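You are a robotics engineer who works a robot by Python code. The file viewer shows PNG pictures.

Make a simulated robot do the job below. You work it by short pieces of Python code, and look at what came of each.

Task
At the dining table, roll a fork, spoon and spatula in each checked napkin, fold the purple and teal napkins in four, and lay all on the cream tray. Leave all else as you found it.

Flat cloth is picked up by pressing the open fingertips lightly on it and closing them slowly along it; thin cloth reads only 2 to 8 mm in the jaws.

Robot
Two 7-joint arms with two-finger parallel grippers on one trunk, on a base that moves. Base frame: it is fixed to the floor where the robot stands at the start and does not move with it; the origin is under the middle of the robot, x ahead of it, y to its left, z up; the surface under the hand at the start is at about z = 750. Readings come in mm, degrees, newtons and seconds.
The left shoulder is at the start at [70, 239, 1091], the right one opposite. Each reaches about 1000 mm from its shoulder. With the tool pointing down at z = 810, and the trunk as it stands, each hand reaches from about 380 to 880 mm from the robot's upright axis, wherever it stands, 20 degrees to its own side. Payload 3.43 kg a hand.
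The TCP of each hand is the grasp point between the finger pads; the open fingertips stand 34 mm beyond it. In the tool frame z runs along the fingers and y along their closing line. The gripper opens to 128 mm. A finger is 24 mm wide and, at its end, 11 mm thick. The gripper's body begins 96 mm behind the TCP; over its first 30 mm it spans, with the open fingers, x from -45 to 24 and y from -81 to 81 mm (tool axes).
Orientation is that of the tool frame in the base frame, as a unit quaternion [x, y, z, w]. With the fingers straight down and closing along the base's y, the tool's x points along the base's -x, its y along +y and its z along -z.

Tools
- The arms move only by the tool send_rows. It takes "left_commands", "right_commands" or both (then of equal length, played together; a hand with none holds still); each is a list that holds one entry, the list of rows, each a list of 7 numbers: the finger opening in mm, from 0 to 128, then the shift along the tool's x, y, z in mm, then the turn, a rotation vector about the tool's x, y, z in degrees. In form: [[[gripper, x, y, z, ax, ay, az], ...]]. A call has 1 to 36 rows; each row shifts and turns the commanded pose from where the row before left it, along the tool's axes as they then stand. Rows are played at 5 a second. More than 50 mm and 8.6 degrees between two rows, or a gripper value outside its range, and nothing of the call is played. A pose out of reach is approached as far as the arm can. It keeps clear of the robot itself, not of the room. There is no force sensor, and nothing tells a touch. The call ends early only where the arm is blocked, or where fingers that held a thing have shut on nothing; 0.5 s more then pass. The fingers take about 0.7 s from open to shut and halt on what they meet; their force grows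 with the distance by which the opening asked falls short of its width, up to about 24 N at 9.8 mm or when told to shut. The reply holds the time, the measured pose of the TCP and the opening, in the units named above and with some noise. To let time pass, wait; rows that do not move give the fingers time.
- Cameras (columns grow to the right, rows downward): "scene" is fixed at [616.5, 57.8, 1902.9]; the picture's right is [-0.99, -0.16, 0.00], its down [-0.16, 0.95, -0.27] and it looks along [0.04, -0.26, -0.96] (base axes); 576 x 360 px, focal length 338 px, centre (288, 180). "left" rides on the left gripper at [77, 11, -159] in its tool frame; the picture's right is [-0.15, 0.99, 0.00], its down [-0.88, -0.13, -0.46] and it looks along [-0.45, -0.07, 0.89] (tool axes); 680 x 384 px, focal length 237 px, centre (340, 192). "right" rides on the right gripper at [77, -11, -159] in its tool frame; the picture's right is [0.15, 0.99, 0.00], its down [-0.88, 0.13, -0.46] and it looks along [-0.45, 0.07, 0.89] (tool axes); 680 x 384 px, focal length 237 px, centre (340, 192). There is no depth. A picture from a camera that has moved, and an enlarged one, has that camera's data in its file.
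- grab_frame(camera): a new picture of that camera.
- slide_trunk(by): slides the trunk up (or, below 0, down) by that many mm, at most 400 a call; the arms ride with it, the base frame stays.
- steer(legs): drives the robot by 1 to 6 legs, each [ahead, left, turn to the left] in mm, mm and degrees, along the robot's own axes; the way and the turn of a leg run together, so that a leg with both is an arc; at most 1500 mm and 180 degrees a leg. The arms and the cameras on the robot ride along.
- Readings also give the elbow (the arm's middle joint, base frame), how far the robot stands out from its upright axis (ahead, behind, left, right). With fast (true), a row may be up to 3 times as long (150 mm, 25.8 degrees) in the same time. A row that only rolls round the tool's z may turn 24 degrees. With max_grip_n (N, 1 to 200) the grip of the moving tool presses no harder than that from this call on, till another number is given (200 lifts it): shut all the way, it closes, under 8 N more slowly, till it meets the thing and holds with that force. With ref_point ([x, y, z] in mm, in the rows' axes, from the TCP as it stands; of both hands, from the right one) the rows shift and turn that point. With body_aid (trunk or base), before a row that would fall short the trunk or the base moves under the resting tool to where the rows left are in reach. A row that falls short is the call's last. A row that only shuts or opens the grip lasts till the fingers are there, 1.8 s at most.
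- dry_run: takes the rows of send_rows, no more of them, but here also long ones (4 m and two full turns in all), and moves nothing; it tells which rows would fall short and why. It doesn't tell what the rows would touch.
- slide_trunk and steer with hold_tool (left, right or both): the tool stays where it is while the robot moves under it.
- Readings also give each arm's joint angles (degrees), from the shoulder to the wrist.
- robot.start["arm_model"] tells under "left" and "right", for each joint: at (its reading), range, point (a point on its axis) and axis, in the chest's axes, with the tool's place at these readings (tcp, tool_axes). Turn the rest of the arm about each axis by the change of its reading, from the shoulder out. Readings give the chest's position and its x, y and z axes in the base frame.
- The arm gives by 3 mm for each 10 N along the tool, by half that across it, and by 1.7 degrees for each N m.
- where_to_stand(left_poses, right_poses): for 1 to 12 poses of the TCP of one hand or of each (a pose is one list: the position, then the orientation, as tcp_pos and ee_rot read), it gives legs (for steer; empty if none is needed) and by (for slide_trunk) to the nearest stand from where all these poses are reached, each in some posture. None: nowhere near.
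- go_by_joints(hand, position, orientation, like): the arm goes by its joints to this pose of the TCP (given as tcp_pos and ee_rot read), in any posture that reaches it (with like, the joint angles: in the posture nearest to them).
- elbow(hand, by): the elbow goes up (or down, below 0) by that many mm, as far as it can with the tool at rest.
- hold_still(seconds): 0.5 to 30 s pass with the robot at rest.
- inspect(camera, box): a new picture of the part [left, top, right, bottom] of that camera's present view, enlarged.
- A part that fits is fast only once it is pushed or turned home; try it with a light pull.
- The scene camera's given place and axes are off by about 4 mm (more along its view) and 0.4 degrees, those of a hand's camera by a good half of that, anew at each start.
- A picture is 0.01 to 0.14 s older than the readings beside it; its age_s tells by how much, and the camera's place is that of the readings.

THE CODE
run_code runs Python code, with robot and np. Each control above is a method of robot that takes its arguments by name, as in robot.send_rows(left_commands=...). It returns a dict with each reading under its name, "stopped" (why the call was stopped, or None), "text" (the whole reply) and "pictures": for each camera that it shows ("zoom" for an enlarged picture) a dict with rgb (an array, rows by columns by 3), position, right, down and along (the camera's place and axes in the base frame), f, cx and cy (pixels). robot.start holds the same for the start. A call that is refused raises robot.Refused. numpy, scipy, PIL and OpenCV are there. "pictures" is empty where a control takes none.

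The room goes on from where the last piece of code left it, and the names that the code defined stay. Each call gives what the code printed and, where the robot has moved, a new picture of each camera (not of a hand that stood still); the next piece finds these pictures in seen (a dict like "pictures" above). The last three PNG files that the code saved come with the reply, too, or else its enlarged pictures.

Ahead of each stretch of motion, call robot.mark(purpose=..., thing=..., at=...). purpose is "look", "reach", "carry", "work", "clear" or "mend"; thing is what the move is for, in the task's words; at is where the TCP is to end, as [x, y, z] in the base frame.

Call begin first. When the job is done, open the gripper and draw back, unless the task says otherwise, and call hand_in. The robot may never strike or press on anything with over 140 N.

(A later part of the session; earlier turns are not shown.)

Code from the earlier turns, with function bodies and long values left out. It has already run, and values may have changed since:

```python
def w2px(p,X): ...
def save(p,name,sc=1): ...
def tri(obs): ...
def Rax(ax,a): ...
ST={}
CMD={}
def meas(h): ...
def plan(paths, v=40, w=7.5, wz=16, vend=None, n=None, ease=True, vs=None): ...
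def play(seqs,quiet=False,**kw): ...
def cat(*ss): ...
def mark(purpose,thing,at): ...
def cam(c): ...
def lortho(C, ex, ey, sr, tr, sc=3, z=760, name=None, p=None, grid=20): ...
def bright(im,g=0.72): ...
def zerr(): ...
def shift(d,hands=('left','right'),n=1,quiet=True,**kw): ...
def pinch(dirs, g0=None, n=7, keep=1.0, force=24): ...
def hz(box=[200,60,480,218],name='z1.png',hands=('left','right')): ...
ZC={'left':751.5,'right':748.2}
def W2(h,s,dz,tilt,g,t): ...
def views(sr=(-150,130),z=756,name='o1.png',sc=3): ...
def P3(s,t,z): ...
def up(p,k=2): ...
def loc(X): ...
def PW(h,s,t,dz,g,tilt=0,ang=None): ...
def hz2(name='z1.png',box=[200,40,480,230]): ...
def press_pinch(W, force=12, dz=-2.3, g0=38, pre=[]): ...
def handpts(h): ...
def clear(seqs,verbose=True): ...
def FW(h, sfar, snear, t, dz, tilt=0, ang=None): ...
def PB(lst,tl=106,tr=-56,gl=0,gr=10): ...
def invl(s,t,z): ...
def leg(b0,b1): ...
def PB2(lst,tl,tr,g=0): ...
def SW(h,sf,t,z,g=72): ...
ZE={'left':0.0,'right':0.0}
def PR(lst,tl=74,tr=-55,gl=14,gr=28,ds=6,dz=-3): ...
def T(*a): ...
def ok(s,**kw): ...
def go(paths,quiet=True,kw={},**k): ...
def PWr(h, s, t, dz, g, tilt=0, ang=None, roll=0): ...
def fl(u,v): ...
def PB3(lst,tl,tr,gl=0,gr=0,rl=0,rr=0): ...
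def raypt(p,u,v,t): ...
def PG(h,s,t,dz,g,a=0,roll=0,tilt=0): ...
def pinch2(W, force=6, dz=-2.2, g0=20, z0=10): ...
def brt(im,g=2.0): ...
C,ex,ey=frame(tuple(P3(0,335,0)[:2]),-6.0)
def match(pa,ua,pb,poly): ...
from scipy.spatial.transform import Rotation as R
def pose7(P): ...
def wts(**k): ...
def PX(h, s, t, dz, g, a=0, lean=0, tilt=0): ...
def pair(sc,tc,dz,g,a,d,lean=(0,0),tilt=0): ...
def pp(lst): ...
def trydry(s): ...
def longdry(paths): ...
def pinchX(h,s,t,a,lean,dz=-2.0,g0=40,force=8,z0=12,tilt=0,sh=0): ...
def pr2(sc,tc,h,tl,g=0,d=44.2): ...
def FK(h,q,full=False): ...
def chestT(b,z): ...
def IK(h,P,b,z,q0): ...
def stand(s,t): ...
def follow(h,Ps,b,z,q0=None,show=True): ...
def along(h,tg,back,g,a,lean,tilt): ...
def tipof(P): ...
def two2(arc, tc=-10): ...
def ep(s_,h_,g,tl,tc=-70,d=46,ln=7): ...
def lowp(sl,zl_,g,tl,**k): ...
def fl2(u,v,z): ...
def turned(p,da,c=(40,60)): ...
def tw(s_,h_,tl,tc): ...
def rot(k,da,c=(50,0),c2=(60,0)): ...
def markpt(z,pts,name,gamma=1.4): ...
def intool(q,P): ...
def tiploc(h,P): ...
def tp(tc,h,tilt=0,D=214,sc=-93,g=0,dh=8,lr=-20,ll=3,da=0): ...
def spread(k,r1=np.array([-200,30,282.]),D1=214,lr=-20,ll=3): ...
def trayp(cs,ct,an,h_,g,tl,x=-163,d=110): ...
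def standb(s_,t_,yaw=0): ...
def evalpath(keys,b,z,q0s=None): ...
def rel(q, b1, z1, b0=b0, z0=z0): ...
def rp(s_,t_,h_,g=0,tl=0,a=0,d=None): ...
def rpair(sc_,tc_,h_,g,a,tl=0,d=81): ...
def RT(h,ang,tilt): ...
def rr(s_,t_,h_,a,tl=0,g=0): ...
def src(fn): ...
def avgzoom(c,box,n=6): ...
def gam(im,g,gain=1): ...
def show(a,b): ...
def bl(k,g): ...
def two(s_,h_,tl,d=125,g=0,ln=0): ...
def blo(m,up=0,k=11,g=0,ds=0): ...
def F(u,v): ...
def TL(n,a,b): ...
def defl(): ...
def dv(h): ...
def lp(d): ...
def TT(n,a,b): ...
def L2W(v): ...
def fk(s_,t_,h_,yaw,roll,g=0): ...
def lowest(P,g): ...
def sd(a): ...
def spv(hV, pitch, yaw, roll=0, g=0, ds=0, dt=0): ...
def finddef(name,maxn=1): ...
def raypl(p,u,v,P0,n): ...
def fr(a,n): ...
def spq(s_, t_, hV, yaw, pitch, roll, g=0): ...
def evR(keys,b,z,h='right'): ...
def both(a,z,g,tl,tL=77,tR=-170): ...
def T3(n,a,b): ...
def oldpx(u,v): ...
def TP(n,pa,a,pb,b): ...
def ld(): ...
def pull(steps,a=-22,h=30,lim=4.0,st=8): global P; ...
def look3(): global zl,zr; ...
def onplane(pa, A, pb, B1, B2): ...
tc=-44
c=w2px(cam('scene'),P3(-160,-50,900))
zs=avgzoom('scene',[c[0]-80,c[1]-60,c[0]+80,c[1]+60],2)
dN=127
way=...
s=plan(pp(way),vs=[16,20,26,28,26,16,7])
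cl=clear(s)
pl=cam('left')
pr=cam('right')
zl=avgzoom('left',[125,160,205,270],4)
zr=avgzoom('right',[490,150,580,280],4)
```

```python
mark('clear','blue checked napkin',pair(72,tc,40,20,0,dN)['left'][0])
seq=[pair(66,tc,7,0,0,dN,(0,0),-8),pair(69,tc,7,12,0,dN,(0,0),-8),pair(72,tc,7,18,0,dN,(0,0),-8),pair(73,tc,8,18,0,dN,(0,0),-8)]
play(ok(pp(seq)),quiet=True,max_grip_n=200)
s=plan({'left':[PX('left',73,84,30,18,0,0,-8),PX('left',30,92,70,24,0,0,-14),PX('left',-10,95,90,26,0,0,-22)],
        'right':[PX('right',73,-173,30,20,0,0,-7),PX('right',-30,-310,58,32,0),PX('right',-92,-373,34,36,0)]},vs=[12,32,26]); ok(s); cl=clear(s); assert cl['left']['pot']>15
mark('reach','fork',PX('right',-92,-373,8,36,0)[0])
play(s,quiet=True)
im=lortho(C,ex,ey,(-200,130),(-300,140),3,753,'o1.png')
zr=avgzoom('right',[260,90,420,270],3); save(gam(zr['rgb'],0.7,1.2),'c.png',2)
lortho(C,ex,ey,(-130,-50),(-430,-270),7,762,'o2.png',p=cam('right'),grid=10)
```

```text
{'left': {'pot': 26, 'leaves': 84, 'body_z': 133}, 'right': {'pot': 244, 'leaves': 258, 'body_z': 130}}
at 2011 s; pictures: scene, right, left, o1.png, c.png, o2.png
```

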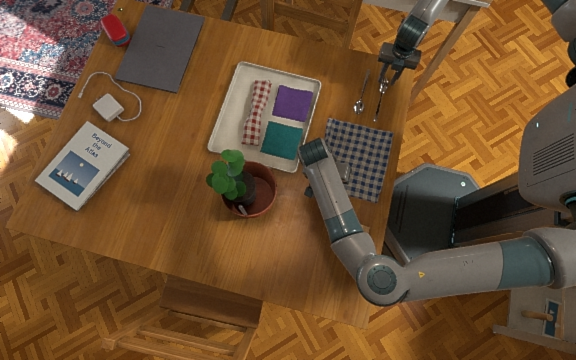

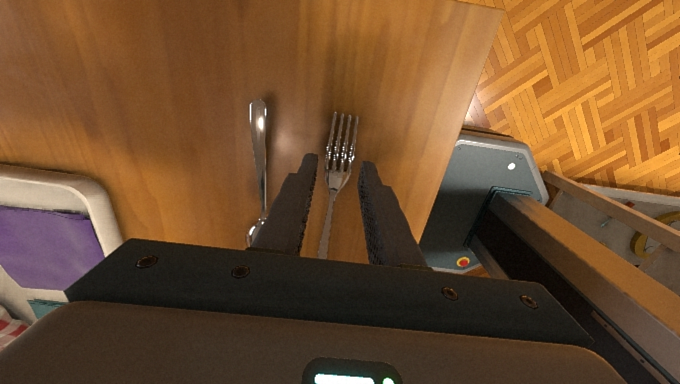

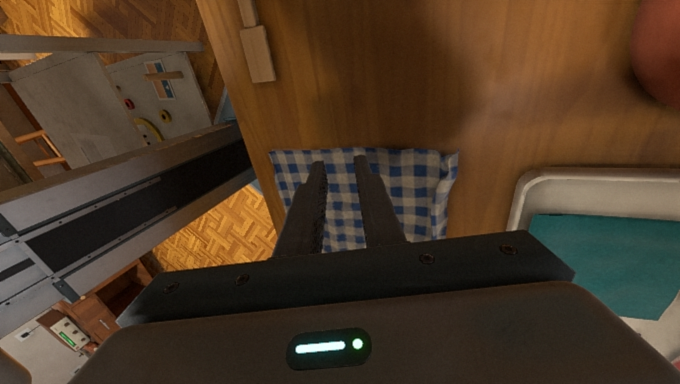

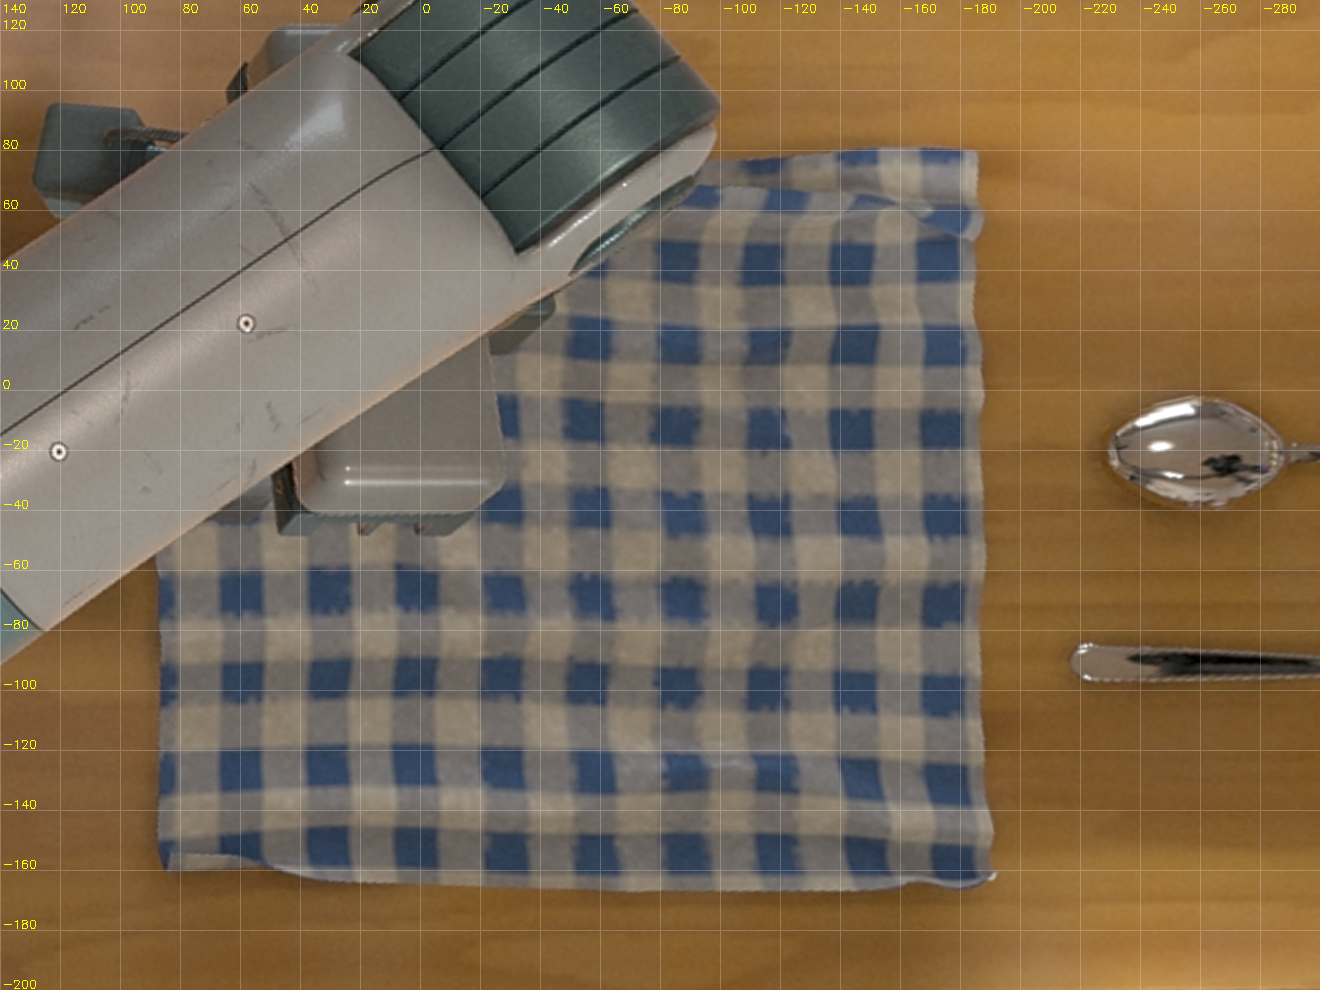

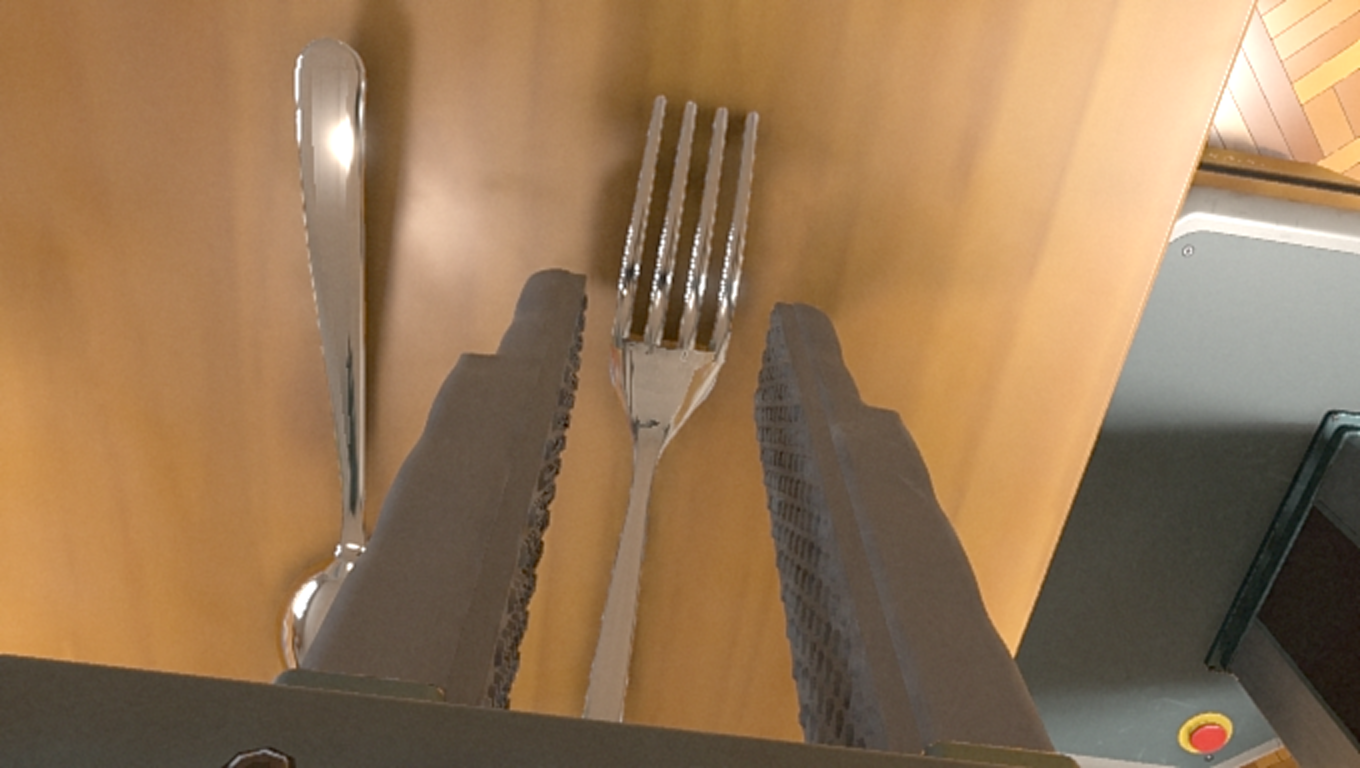

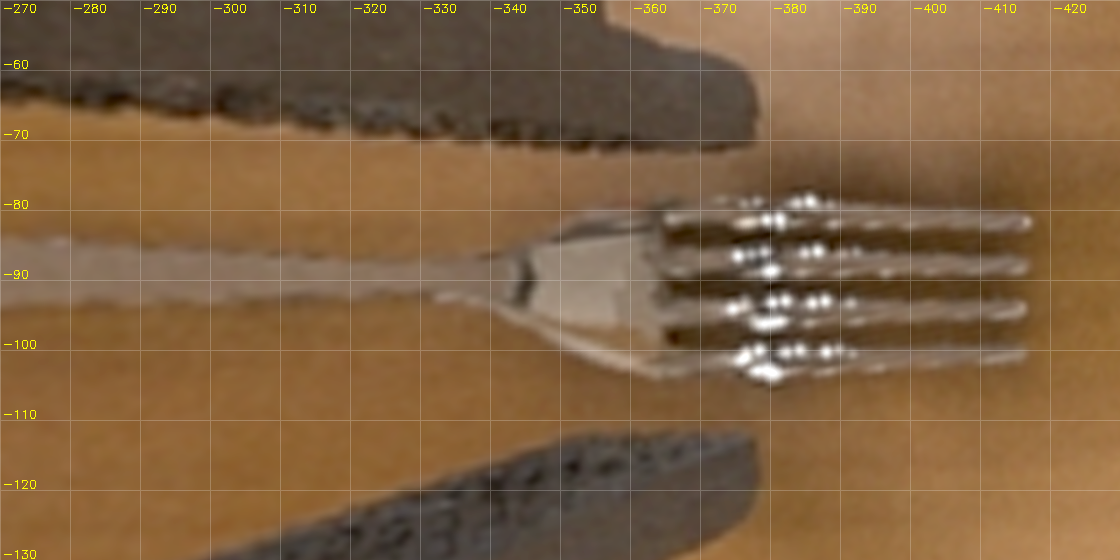

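```python
print(finddef('ok')); print(finddef('tip')); print(finddef('tipof')); print(finddef('evR'))
b=ST['robot x, y, heading']; z0=ST['chest position'][2]; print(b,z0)
for s0,h0,tR in [(-20,70,-130),(-10,90,-130),(10,70,-130)]:
  for th in (45,55):
    kR=[PX('right',s0,tR,h0,0,0,0,th),PX('right',s0,tR,h0,0,0,0,0),PX('right',s0,tR+68,h0,0,0,0,th-90),PX('right',s0,tR+68,14,0,0,0,0)]
    kL=[PX('left',s0,tR+140,h0,0,0,0,th-90),PX('left',s0,tR+140,h0,0,0,0,0),PX('left',s0,tR+140,h0,0,0,0,th)]
    eR,qR=evR(kR,b,z0,'right'); eL,qL=evR(kL,b,z0,'left'); print(s0,h0,th,eR,eL,clear({'left':kL},False)); 
    if s0==-20: print(qR,qL)
```

```text
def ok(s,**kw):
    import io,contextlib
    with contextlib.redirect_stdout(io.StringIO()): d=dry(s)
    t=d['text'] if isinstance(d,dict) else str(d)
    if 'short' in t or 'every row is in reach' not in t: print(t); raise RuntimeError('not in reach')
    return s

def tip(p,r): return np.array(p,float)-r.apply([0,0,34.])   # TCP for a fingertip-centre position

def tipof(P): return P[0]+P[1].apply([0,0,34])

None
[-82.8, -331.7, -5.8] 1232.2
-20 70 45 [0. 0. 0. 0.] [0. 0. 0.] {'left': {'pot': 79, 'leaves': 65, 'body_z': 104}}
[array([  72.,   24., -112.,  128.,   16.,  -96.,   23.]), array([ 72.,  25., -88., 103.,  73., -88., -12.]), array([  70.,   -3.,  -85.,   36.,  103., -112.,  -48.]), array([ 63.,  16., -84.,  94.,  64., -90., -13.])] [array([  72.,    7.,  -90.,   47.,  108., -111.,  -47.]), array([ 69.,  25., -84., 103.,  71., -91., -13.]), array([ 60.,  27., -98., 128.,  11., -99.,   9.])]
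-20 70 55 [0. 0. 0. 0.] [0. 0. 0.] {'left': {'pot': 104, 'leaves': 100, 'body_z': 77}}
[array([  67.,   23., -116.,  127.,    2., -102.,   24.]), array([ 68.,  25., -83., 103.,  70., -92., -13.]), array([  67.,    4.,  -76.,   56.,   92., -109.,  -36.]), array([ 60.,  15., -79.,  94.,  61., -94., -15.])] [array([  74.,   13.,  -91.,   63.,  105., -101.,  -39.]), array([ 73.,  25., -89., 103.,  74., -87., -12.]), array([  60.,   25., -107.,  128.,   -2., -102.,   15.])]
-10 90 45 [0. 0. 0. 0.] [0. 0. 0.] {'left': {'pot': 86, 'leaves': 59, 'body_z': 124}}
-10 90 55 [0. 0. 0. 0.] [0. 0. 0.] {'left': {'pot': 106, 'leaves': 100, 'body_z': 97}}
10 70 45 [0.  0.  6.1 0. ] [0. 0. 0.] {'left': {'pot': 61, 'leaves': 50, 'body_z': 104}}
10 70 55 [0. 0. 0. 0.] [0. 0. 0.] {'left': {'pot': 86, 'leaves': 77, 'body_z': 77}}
at 2011 s; pictures: none, as the robot has not moved
```

```python
s=plan({'right':[PX('right',-91.3,-372,16,36,0),PX('right',-91.3,-372,6,36,0)]},vs=[16,7])
s=cat(s,{'right':[PX('right',-91.3,-372,6,g,0) for g in (29,20,0,0)]}); ok(s)
mark('reach','fork',s['right'][-1][0])
play(s,quiet=True,max_grip_n=20); print(ST['right_opening'],zerr())
assert 18<ST['right_opening']<30
s0,h0,tR,th=-30,70,-130,50
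def along(h,s,t,z,g,tilt,back,side=0,lean=0,a=0):
    # fingertip 'back' mm behind the point (s,t,z) along the fingers, 'side' along the closing line (+ toward far/up)
    r=np.radians(tilt); return PX(h,s-back*np.sin(r)+side*np.cos(r),t,z+back*np.cos(r)+side*np.sin(r),g,a,lean,tilt)
s=plan({'right':[PX('right',-90,-368,30,0,0,0,2),PX('right',-60,-250,66,0,0,0,26),PX('right',s0,tR,h0,0,0,0,th)],
        'left':[PX('left',-8,90,94,26,0,0,-24),PX('left',-4,50,104,26,0,0,-33),along('left',s0,tR+140,h0,26,th-90,38)]},vs=[14,30,28]); ok(s); clear(s)
mark('carry','fork',s['right'][-1][0])
play(s,quiet=True); print(ST['right_opening'])
zl=avgzoom('left',[270,110,410,270],3); save(gam(zl['rgb'],0.65,1.4),'a.png',2)
zr=avgzoom('right',[260,100,420,270],3); save(gam(zr['rgb'],0.7,1.2),'c.png',2)
c=w2px(cam('scene'),P3(s0,-60,820))
zs=avgzoom('scene',[c[0]-56,c[1]-42,c[0]+56,c[1]+42],3); save(gam(zs['rgb'],0.8,1.3),'b.png',2)
```

```text
24.1 {'left': (np.float64(839.6), np.float64(0.6)), 'right': (np.float64(753.0), np.float64(-1.2))}
{'right': {'pot': 314, 'leaves': 351, 'body_z': 87}, 'left': {'pot': 87, 'leaves': 78, 'body_z': 146}}
23.8
at 2017 s; pictures: scene, right, left, a.png, c.png, b.png
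```

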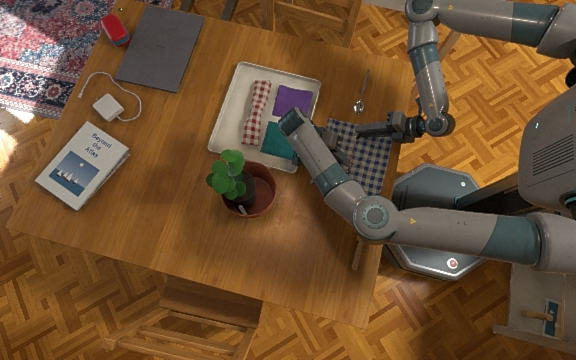

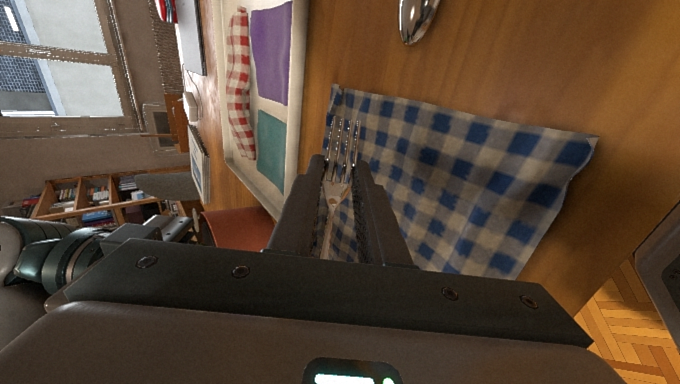

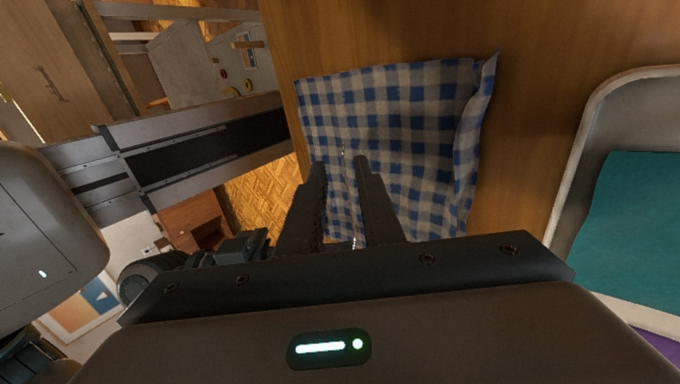

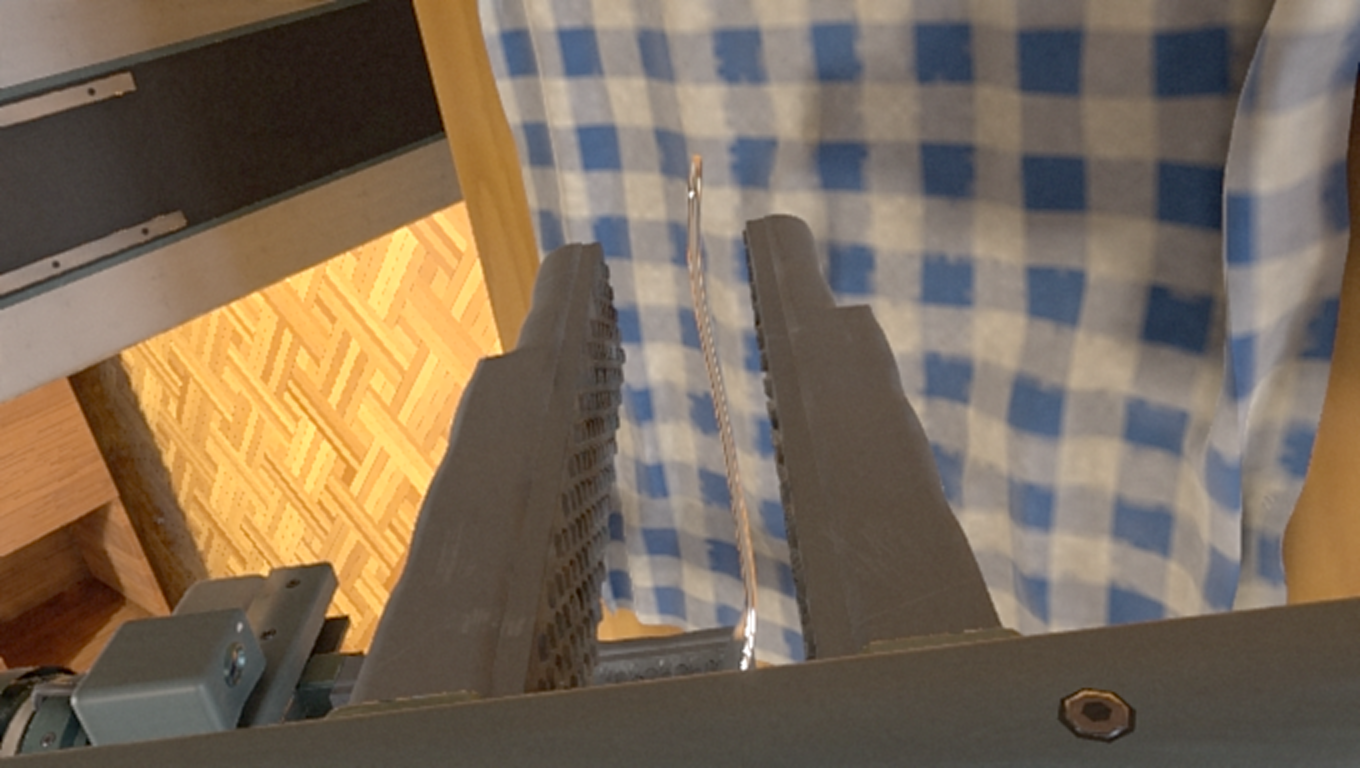

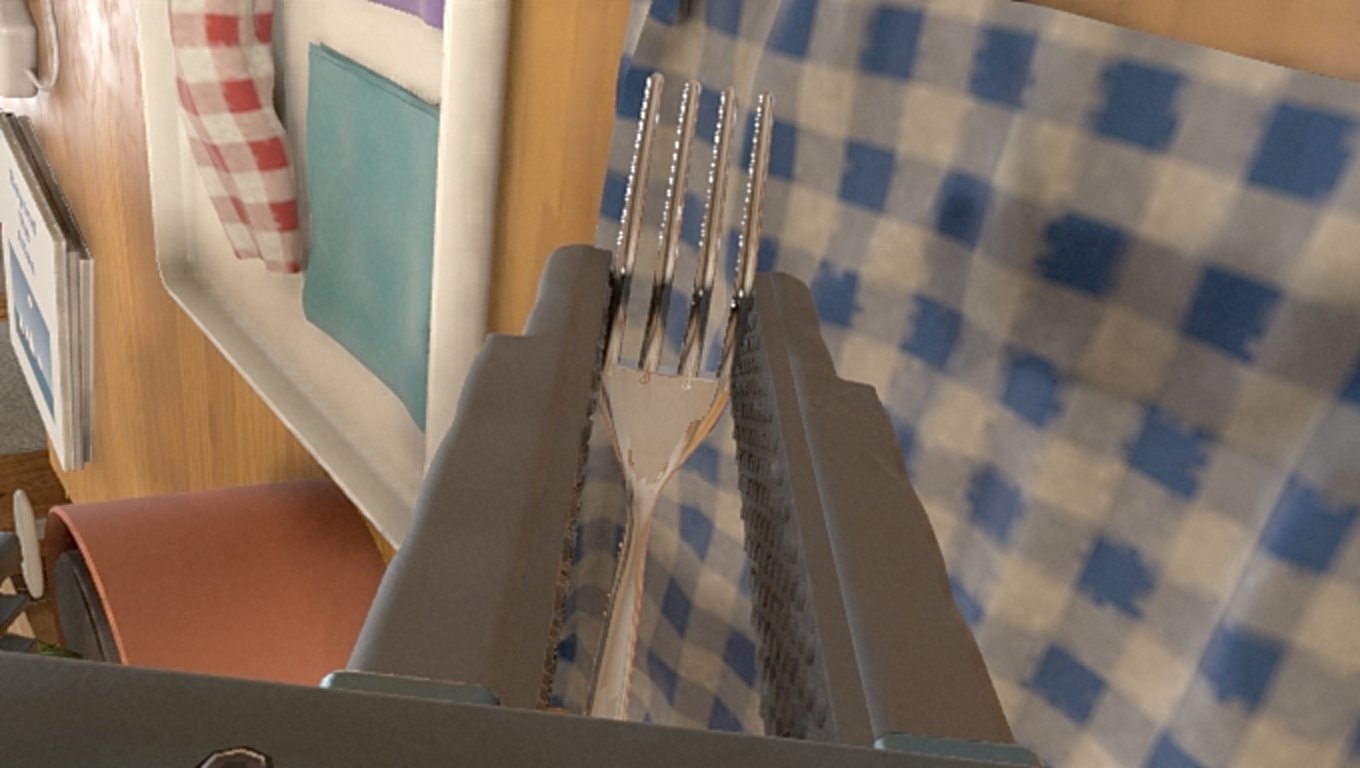

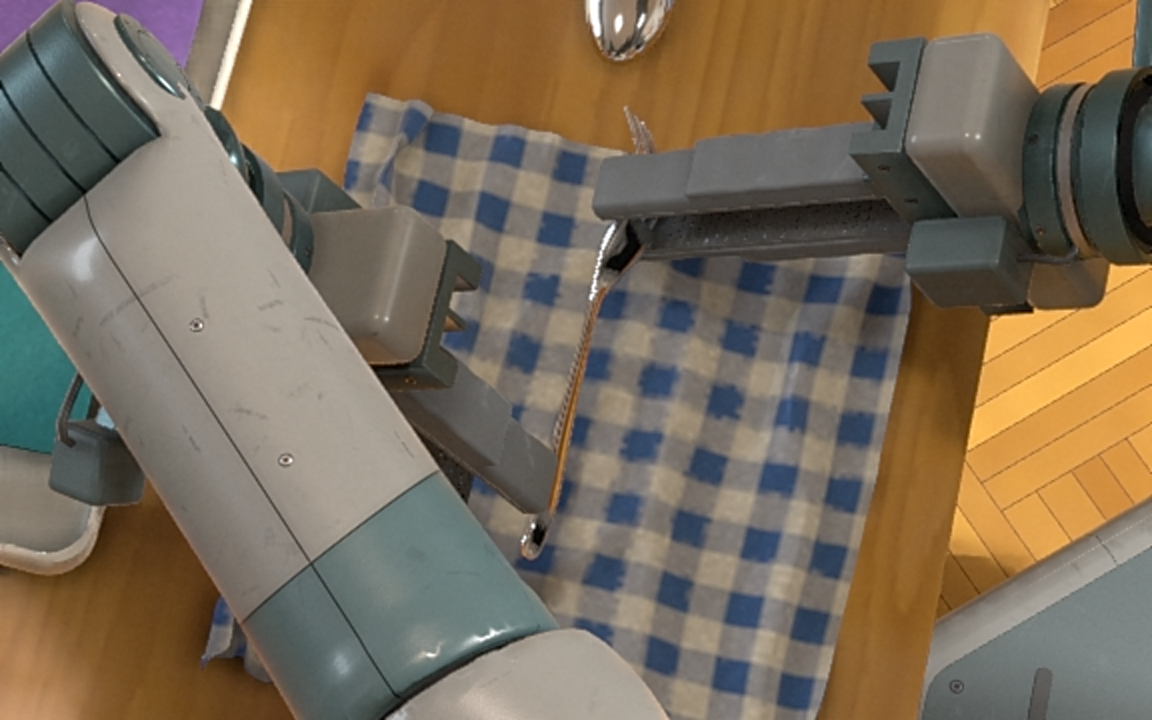

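```python
def hit(p,u,v,P0,n):
    o=np.array(p['position']); d=fixd=(np.array(p['along'])+(u/2-p['cx'])/p['f']*np.array(p['right'])+(v/2-p['cy'])/p['f']*np.array(p['down']))
    return o+d*((P0-o)@n)/(d@n)
pR,rR=meas('right'); tipR=pR+rR.apply([0,0,34]); pL,rL=meas('left'); tipL=pL+rL.apply([0,0,34])
for uv in [(697,156),(695,200),(695,250),(703,320),(725,430),(740,510),(750,580),(752,615),(747,665)]:
    X=hit(zl,*uv,tipR,rR.apply([0,1,0])); print(uv,'R',rR.inv().apply(X-tipR).round(1),'L',rL.inv().apply(X-tipL).round(1))
X,e=tri([(zl,697/2,156/2),(zs,528/2,556/2)]); print(rR.inv().apply(X-tipR).round(1),rL.inv().apply(X-tipL).round(1),e)
print(rL.apply([0,1,0])@ex, rL.apply([1,0,0])@ey, rR.apply([0,1,0])@ex)
```

```text
(697, 156) R [-152.9    0.     3.2] L [12.5  6.2 42. ]
(695, 200) R [-143.5    0.     1.4] L [ 3.   4.4 42.1]
(695, 250) R [-132.3    0.    -0.2] L [-8.2  2.8 42.1]
(703, 320) R [-115.5   -0.    -0.8] L [-25.    2.2  42.2]
(725, 430) R [-86.6   0.    0.4] L [-53.9   3.4  42.3]
(740, 510) R [-63.7  -0.    1.2] L [-76.8   4.1  42.4]
(750, 580) R [-42.3   0.    1. ] L [-98.1   4.   42.5]
(752, 615) R [-31.2  -0.    0.2] L [-109.3    3.2   42.5]
(747, 665) R [-14.9   0.   -3.1] L [-1.256e+02 -1.000e-01  4.260e+01]
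[-153.4   -0.5    3.3] [13.   6.3 41.5] [0.4 0.4]
0.7670273432539344 0.9999890933994547 -0.6440613337348412
at 2017 s; pictures: none, as the robot has not moved
```

```python
p0,r0,_=CMD['left']
pg=p0+r0.apply([-16,2.4,51])
s=plan({'left':[(p0+r0.apply([-16,2.4,26]),r0,22),(pg,r0,18)]},vs=[18,10])
s=cat(s,{'left':[(pg,r0,g) for g in (11,5,0,0)]}); ok(s)
mark('reach','fork',pg)
play(s,quiet=True,max_grip_n=16); print(ST['left_opening'],ST['right_opening'],ld())
zl=avgzoom('left',[270,90,410,270],2); save(gam(zl['rgb'],0.65,1.4),'a.png',2)
zs=avgzoom('scene',[c[0]-56,c[1]-42,c[0]+56,c[1]+42],2); save(gam(zs['rgb'],0.8,1.3),'b.png',2)
```

```text
2.3 23.8 (array([ 0.3, -0.4, -1.1]), array([-0.5, -0.4, -0.4]))
at 2020 s; pictures: scene, left, a.png, b.png
```

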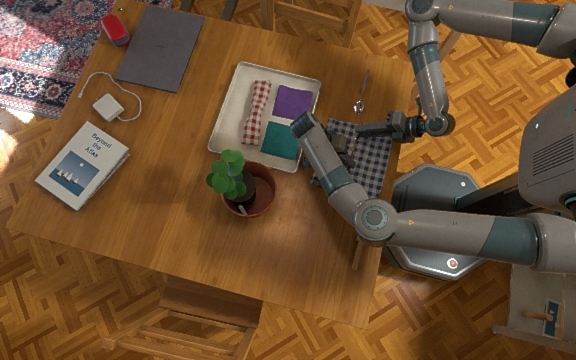

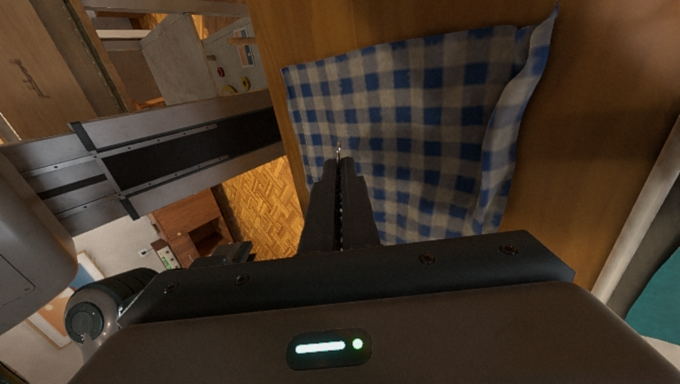

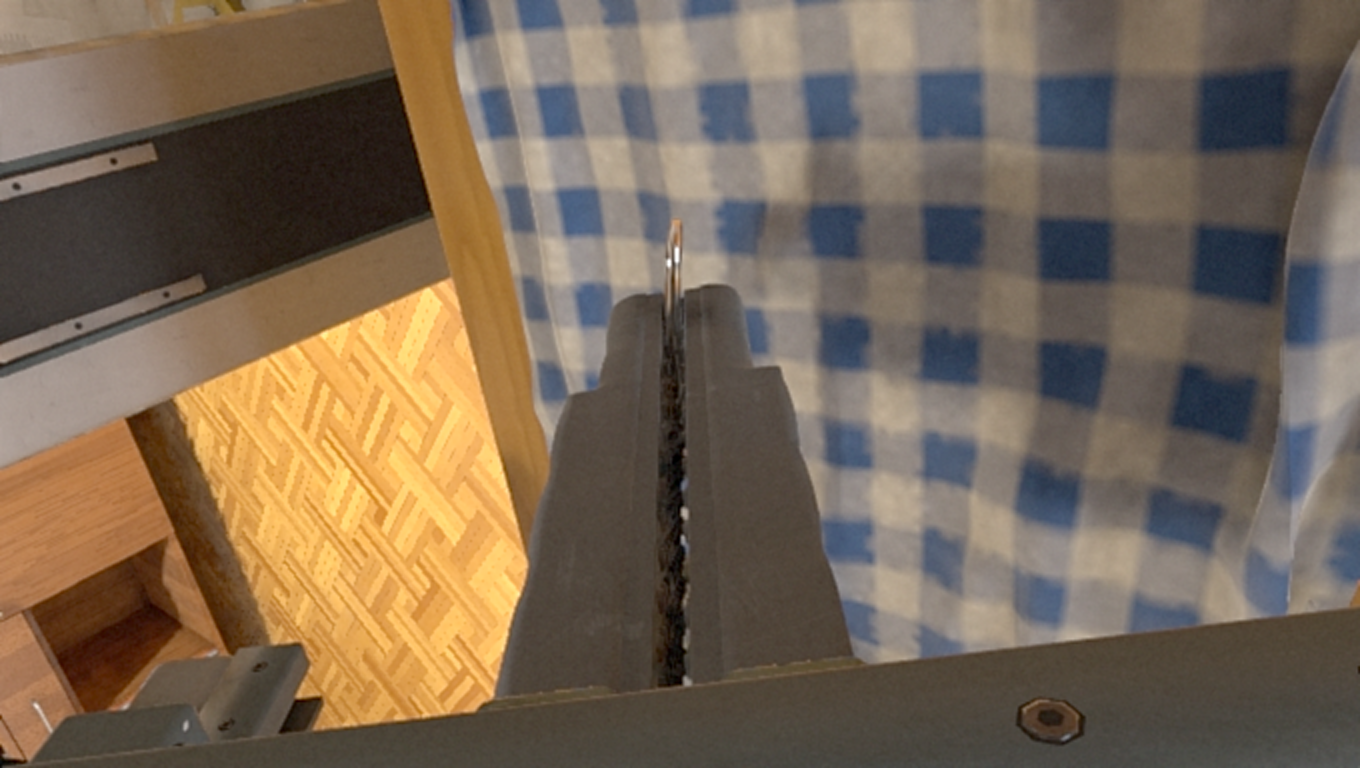

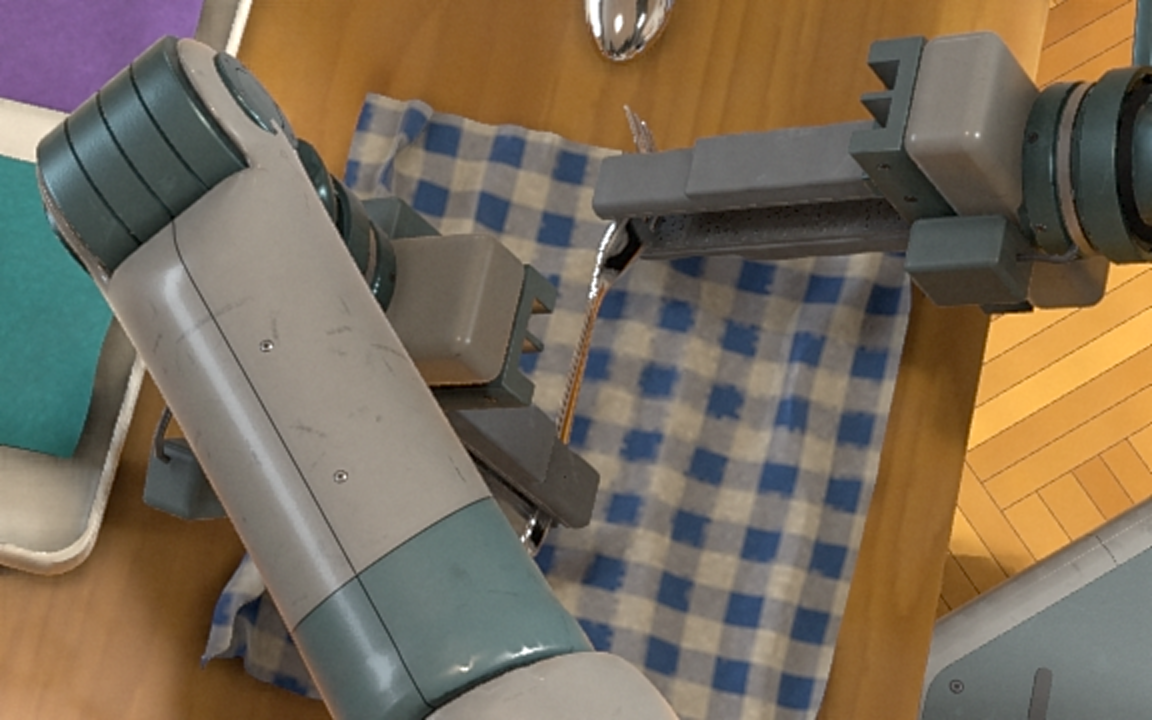

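```python
pl0,rl0,_=CMD['left']; A=tipof(CMD['left'])-rl0.apply([0,0,9]); print(loc(A))
def rotL(d):
    Q=Rax(ey,-d); return (A+Q.apply(pl0-A),Q*rl0,0)
tA=loc(A)[1]
pr0,rr0,_=CMD['right']
s1={'right':[(pr0,rr0,32),(pr0,rr0,38)],'left':[rotL(0)]*2}
sa,ha=loc(A)[0],loc(A)[2]+750-(ZC['right']-ZE['right'])
RW=[along('right',s0,tR-3,h0,38,50,26),along('right',s0,tR-22,h0,36,28,36),along('right',s0,tR-26,h0,32,5,38),along('right',s0,tR-16,h0,28,-20,38),along('right',sa,tR+20,ha,24,-38,36),along('right',sa,tA-62,ha,22,-40,26,lean=2.7)]
LW=[rotL(d) for d in (0,22,45,70,88,90)]
s=plan({'right':RW,'left':LW},vs=[14,22,22,22,22,14]); s=cat(s1,s); ok(s); clear(s)
mark('work','fork',RW[-1][0])
play(s,quiet=True); print(ST['left_opening'],ST['right_opening'])
zr=avgzoom('right',[260,20,420,270],3); save(gam(zr['rgb'],0.7,1.2),'c.png',2)
zs=avgzoom('scene',[c[0]-56,c[1]-42,c[0]+56,c[1]+42],2); save(gam(zs['rgb'],0.8,1.3),'b.png',2)
```

```text
[-30.7  -6.   66.9]
{'right': {'pot': 166, 'leaves': 152, 'body_z': 87}, 'left': {'pot': 105, 'leaves': 101, 'body_z': 80}}
2.6 22.8
at 2025 s; pictures: scene, right, left, c.png, b.png
```

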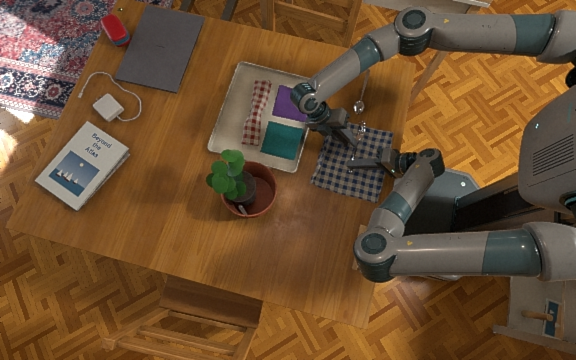

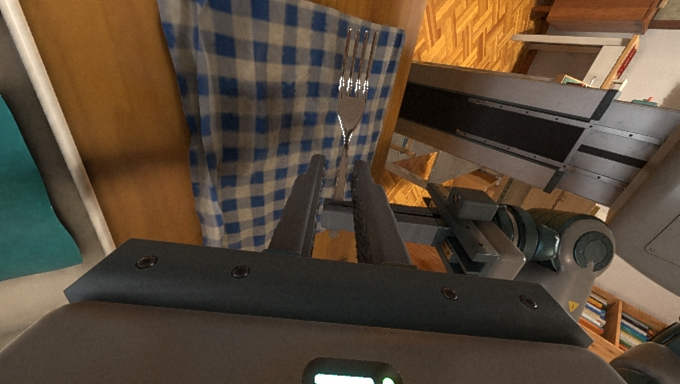

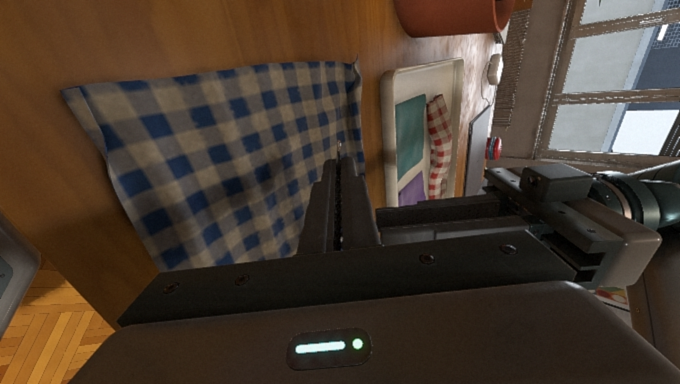

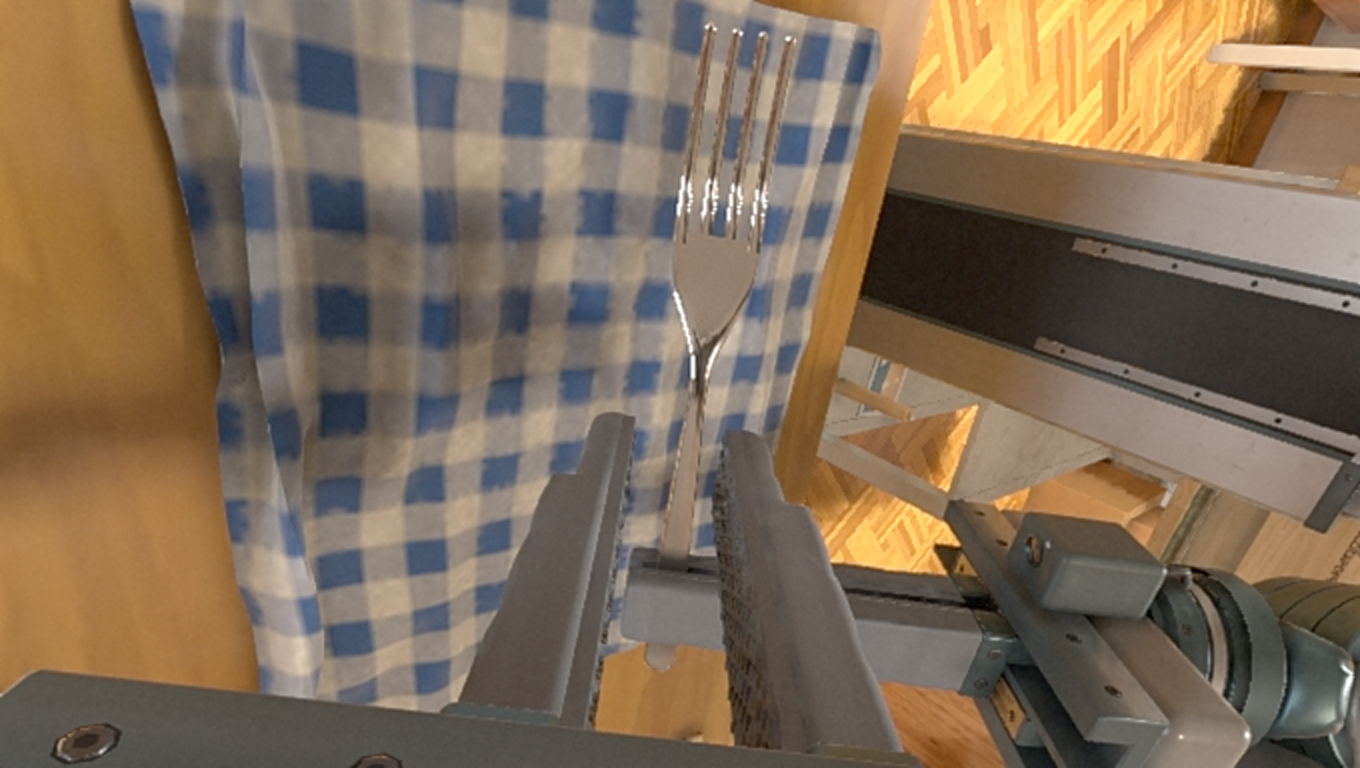

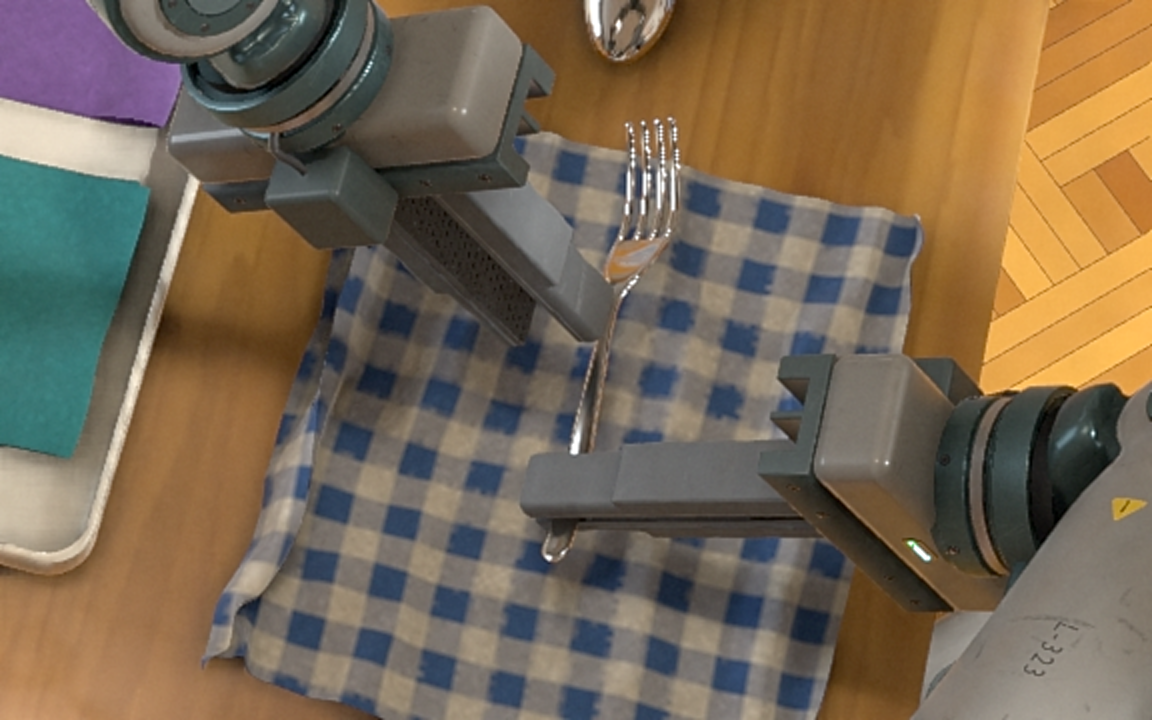

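```python
pR,rR=meas('right'); tipR=pR+rR.apply([0,0,34])
for n,a,b_ in [('tipL',(711,25),(629,121)),('tipR',(790,37),(672,118)),('neck',(703,358),(620,292)),('end',(658,671),(553,562))]:
    X,e=tri([(zr,a[0]/2,a[1]/2),(zs,b_[0]/2,b_[1]/2)]); print(n,rR.inv().apply(X-tipR).round(1),e)
print(rR.inv().apply(A-tipR).round(1))
for uv in [(692,430),(684,490),(676,550)]:
    X=hit(zr,*uv,tipR+rR.apply([0,0,24]),rR.apply([0,0,1])); print(rR.inv().apply(X-tipR).round(1))
```

```text
tipL [105.1  -6.9  24.8] [1. 1.]
tipR [105.5  12.5  26.1] [0.6 0.6]
neck [24.7  6.  28. ] [2.8 2.8]
end [-94.2   7.7  28.1] [1.7 1.7]
[-61.    0.7  27.9]
[ 1.2  3.9 24. ]
[-19.1   4.5  24. ]
[-41.2   5.2  24. ]
at 2025 s; pictures: none, as the robot has not moved
```

```python
p0,r0,_=CMD['right']; rg=r0*R.from_rotvec([0,0,np.radians(-1.2)]); pg=p0+r0.apply([0,3.9,31.5])
s=plan({'right':[(p0+r0.apply([0,3.9,14]),rg,20),(pg,rg,19)]},vs=[14,9])
s=cat(s,{'right':[(pg,rg,g) for g in (12,5,0,0)]}); ok(s)
mark('reach','fork',pg)
play(s,quiet=True,max_grip_n=20); print(ST['left_opening'],ST['right_opening'],ld())
assert 4<ST['right_opening']<13
pl0,rl0,_=CMD['left']
s1={'left':[(pl0,rl0,14),(pl0,rl0,22)],'right':[(pg,rg,0)]*2}
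s=plan({'left':[(pl0+rl0.apply([14,0,-26]),rl0,24),PX('left',-70,70,92,26,0,0,32),PX('left',-70,130,84,30,0,0,14),PX('left',-70,150,70,32,0,0,0)],
        'right':[(pg,rg,0),PX('right',-30,-68,68,0,0,1,-30),PX('right',-20,-62,50,0,-2,0,-12),PX('right',-8,-55,22,0,-4)]},vs=[16,26,26,16]); s=cat(s1,s); ok(s); clear(s)
mark('carry','fork',PX('right',-6,-53,4,0,-4)[0])
play(s,quiet=True); print(ST['left_opening'],ST['right_opening'])
zr=avgzoom('right',[260,0,420,270],3); save(gam(zr['rgb'],0.7,1.2),'c.png',2)
c=w2px(cam('scene'),P3(-20,-50,770))
zs=avgzoom('scene',[c[0]-56,c[1]-42,c[0]+56,c[1]+42],2); save(gam(zs['rgb'],0.8,1.3),'b.png',2)
zl=avgzoom('left',[330,170,450,270],3); save(gam(zl['rgb'],0.65,1.4),'a.png',2)
```

```text
2.6 6.9 (array([-0.3,  0.2, -1.3]), array([-0.1, -0.7, -0.9]))
{'left': {'pot': 181, 'leaves': 246, 'body_z': 80}, 'right': {'pot': 166, 'leaves': 159, 'body_z': 109}}
30.7 6.9
at 2032 s; pictures: scene, right, left, c.png, b.png, a.png
```

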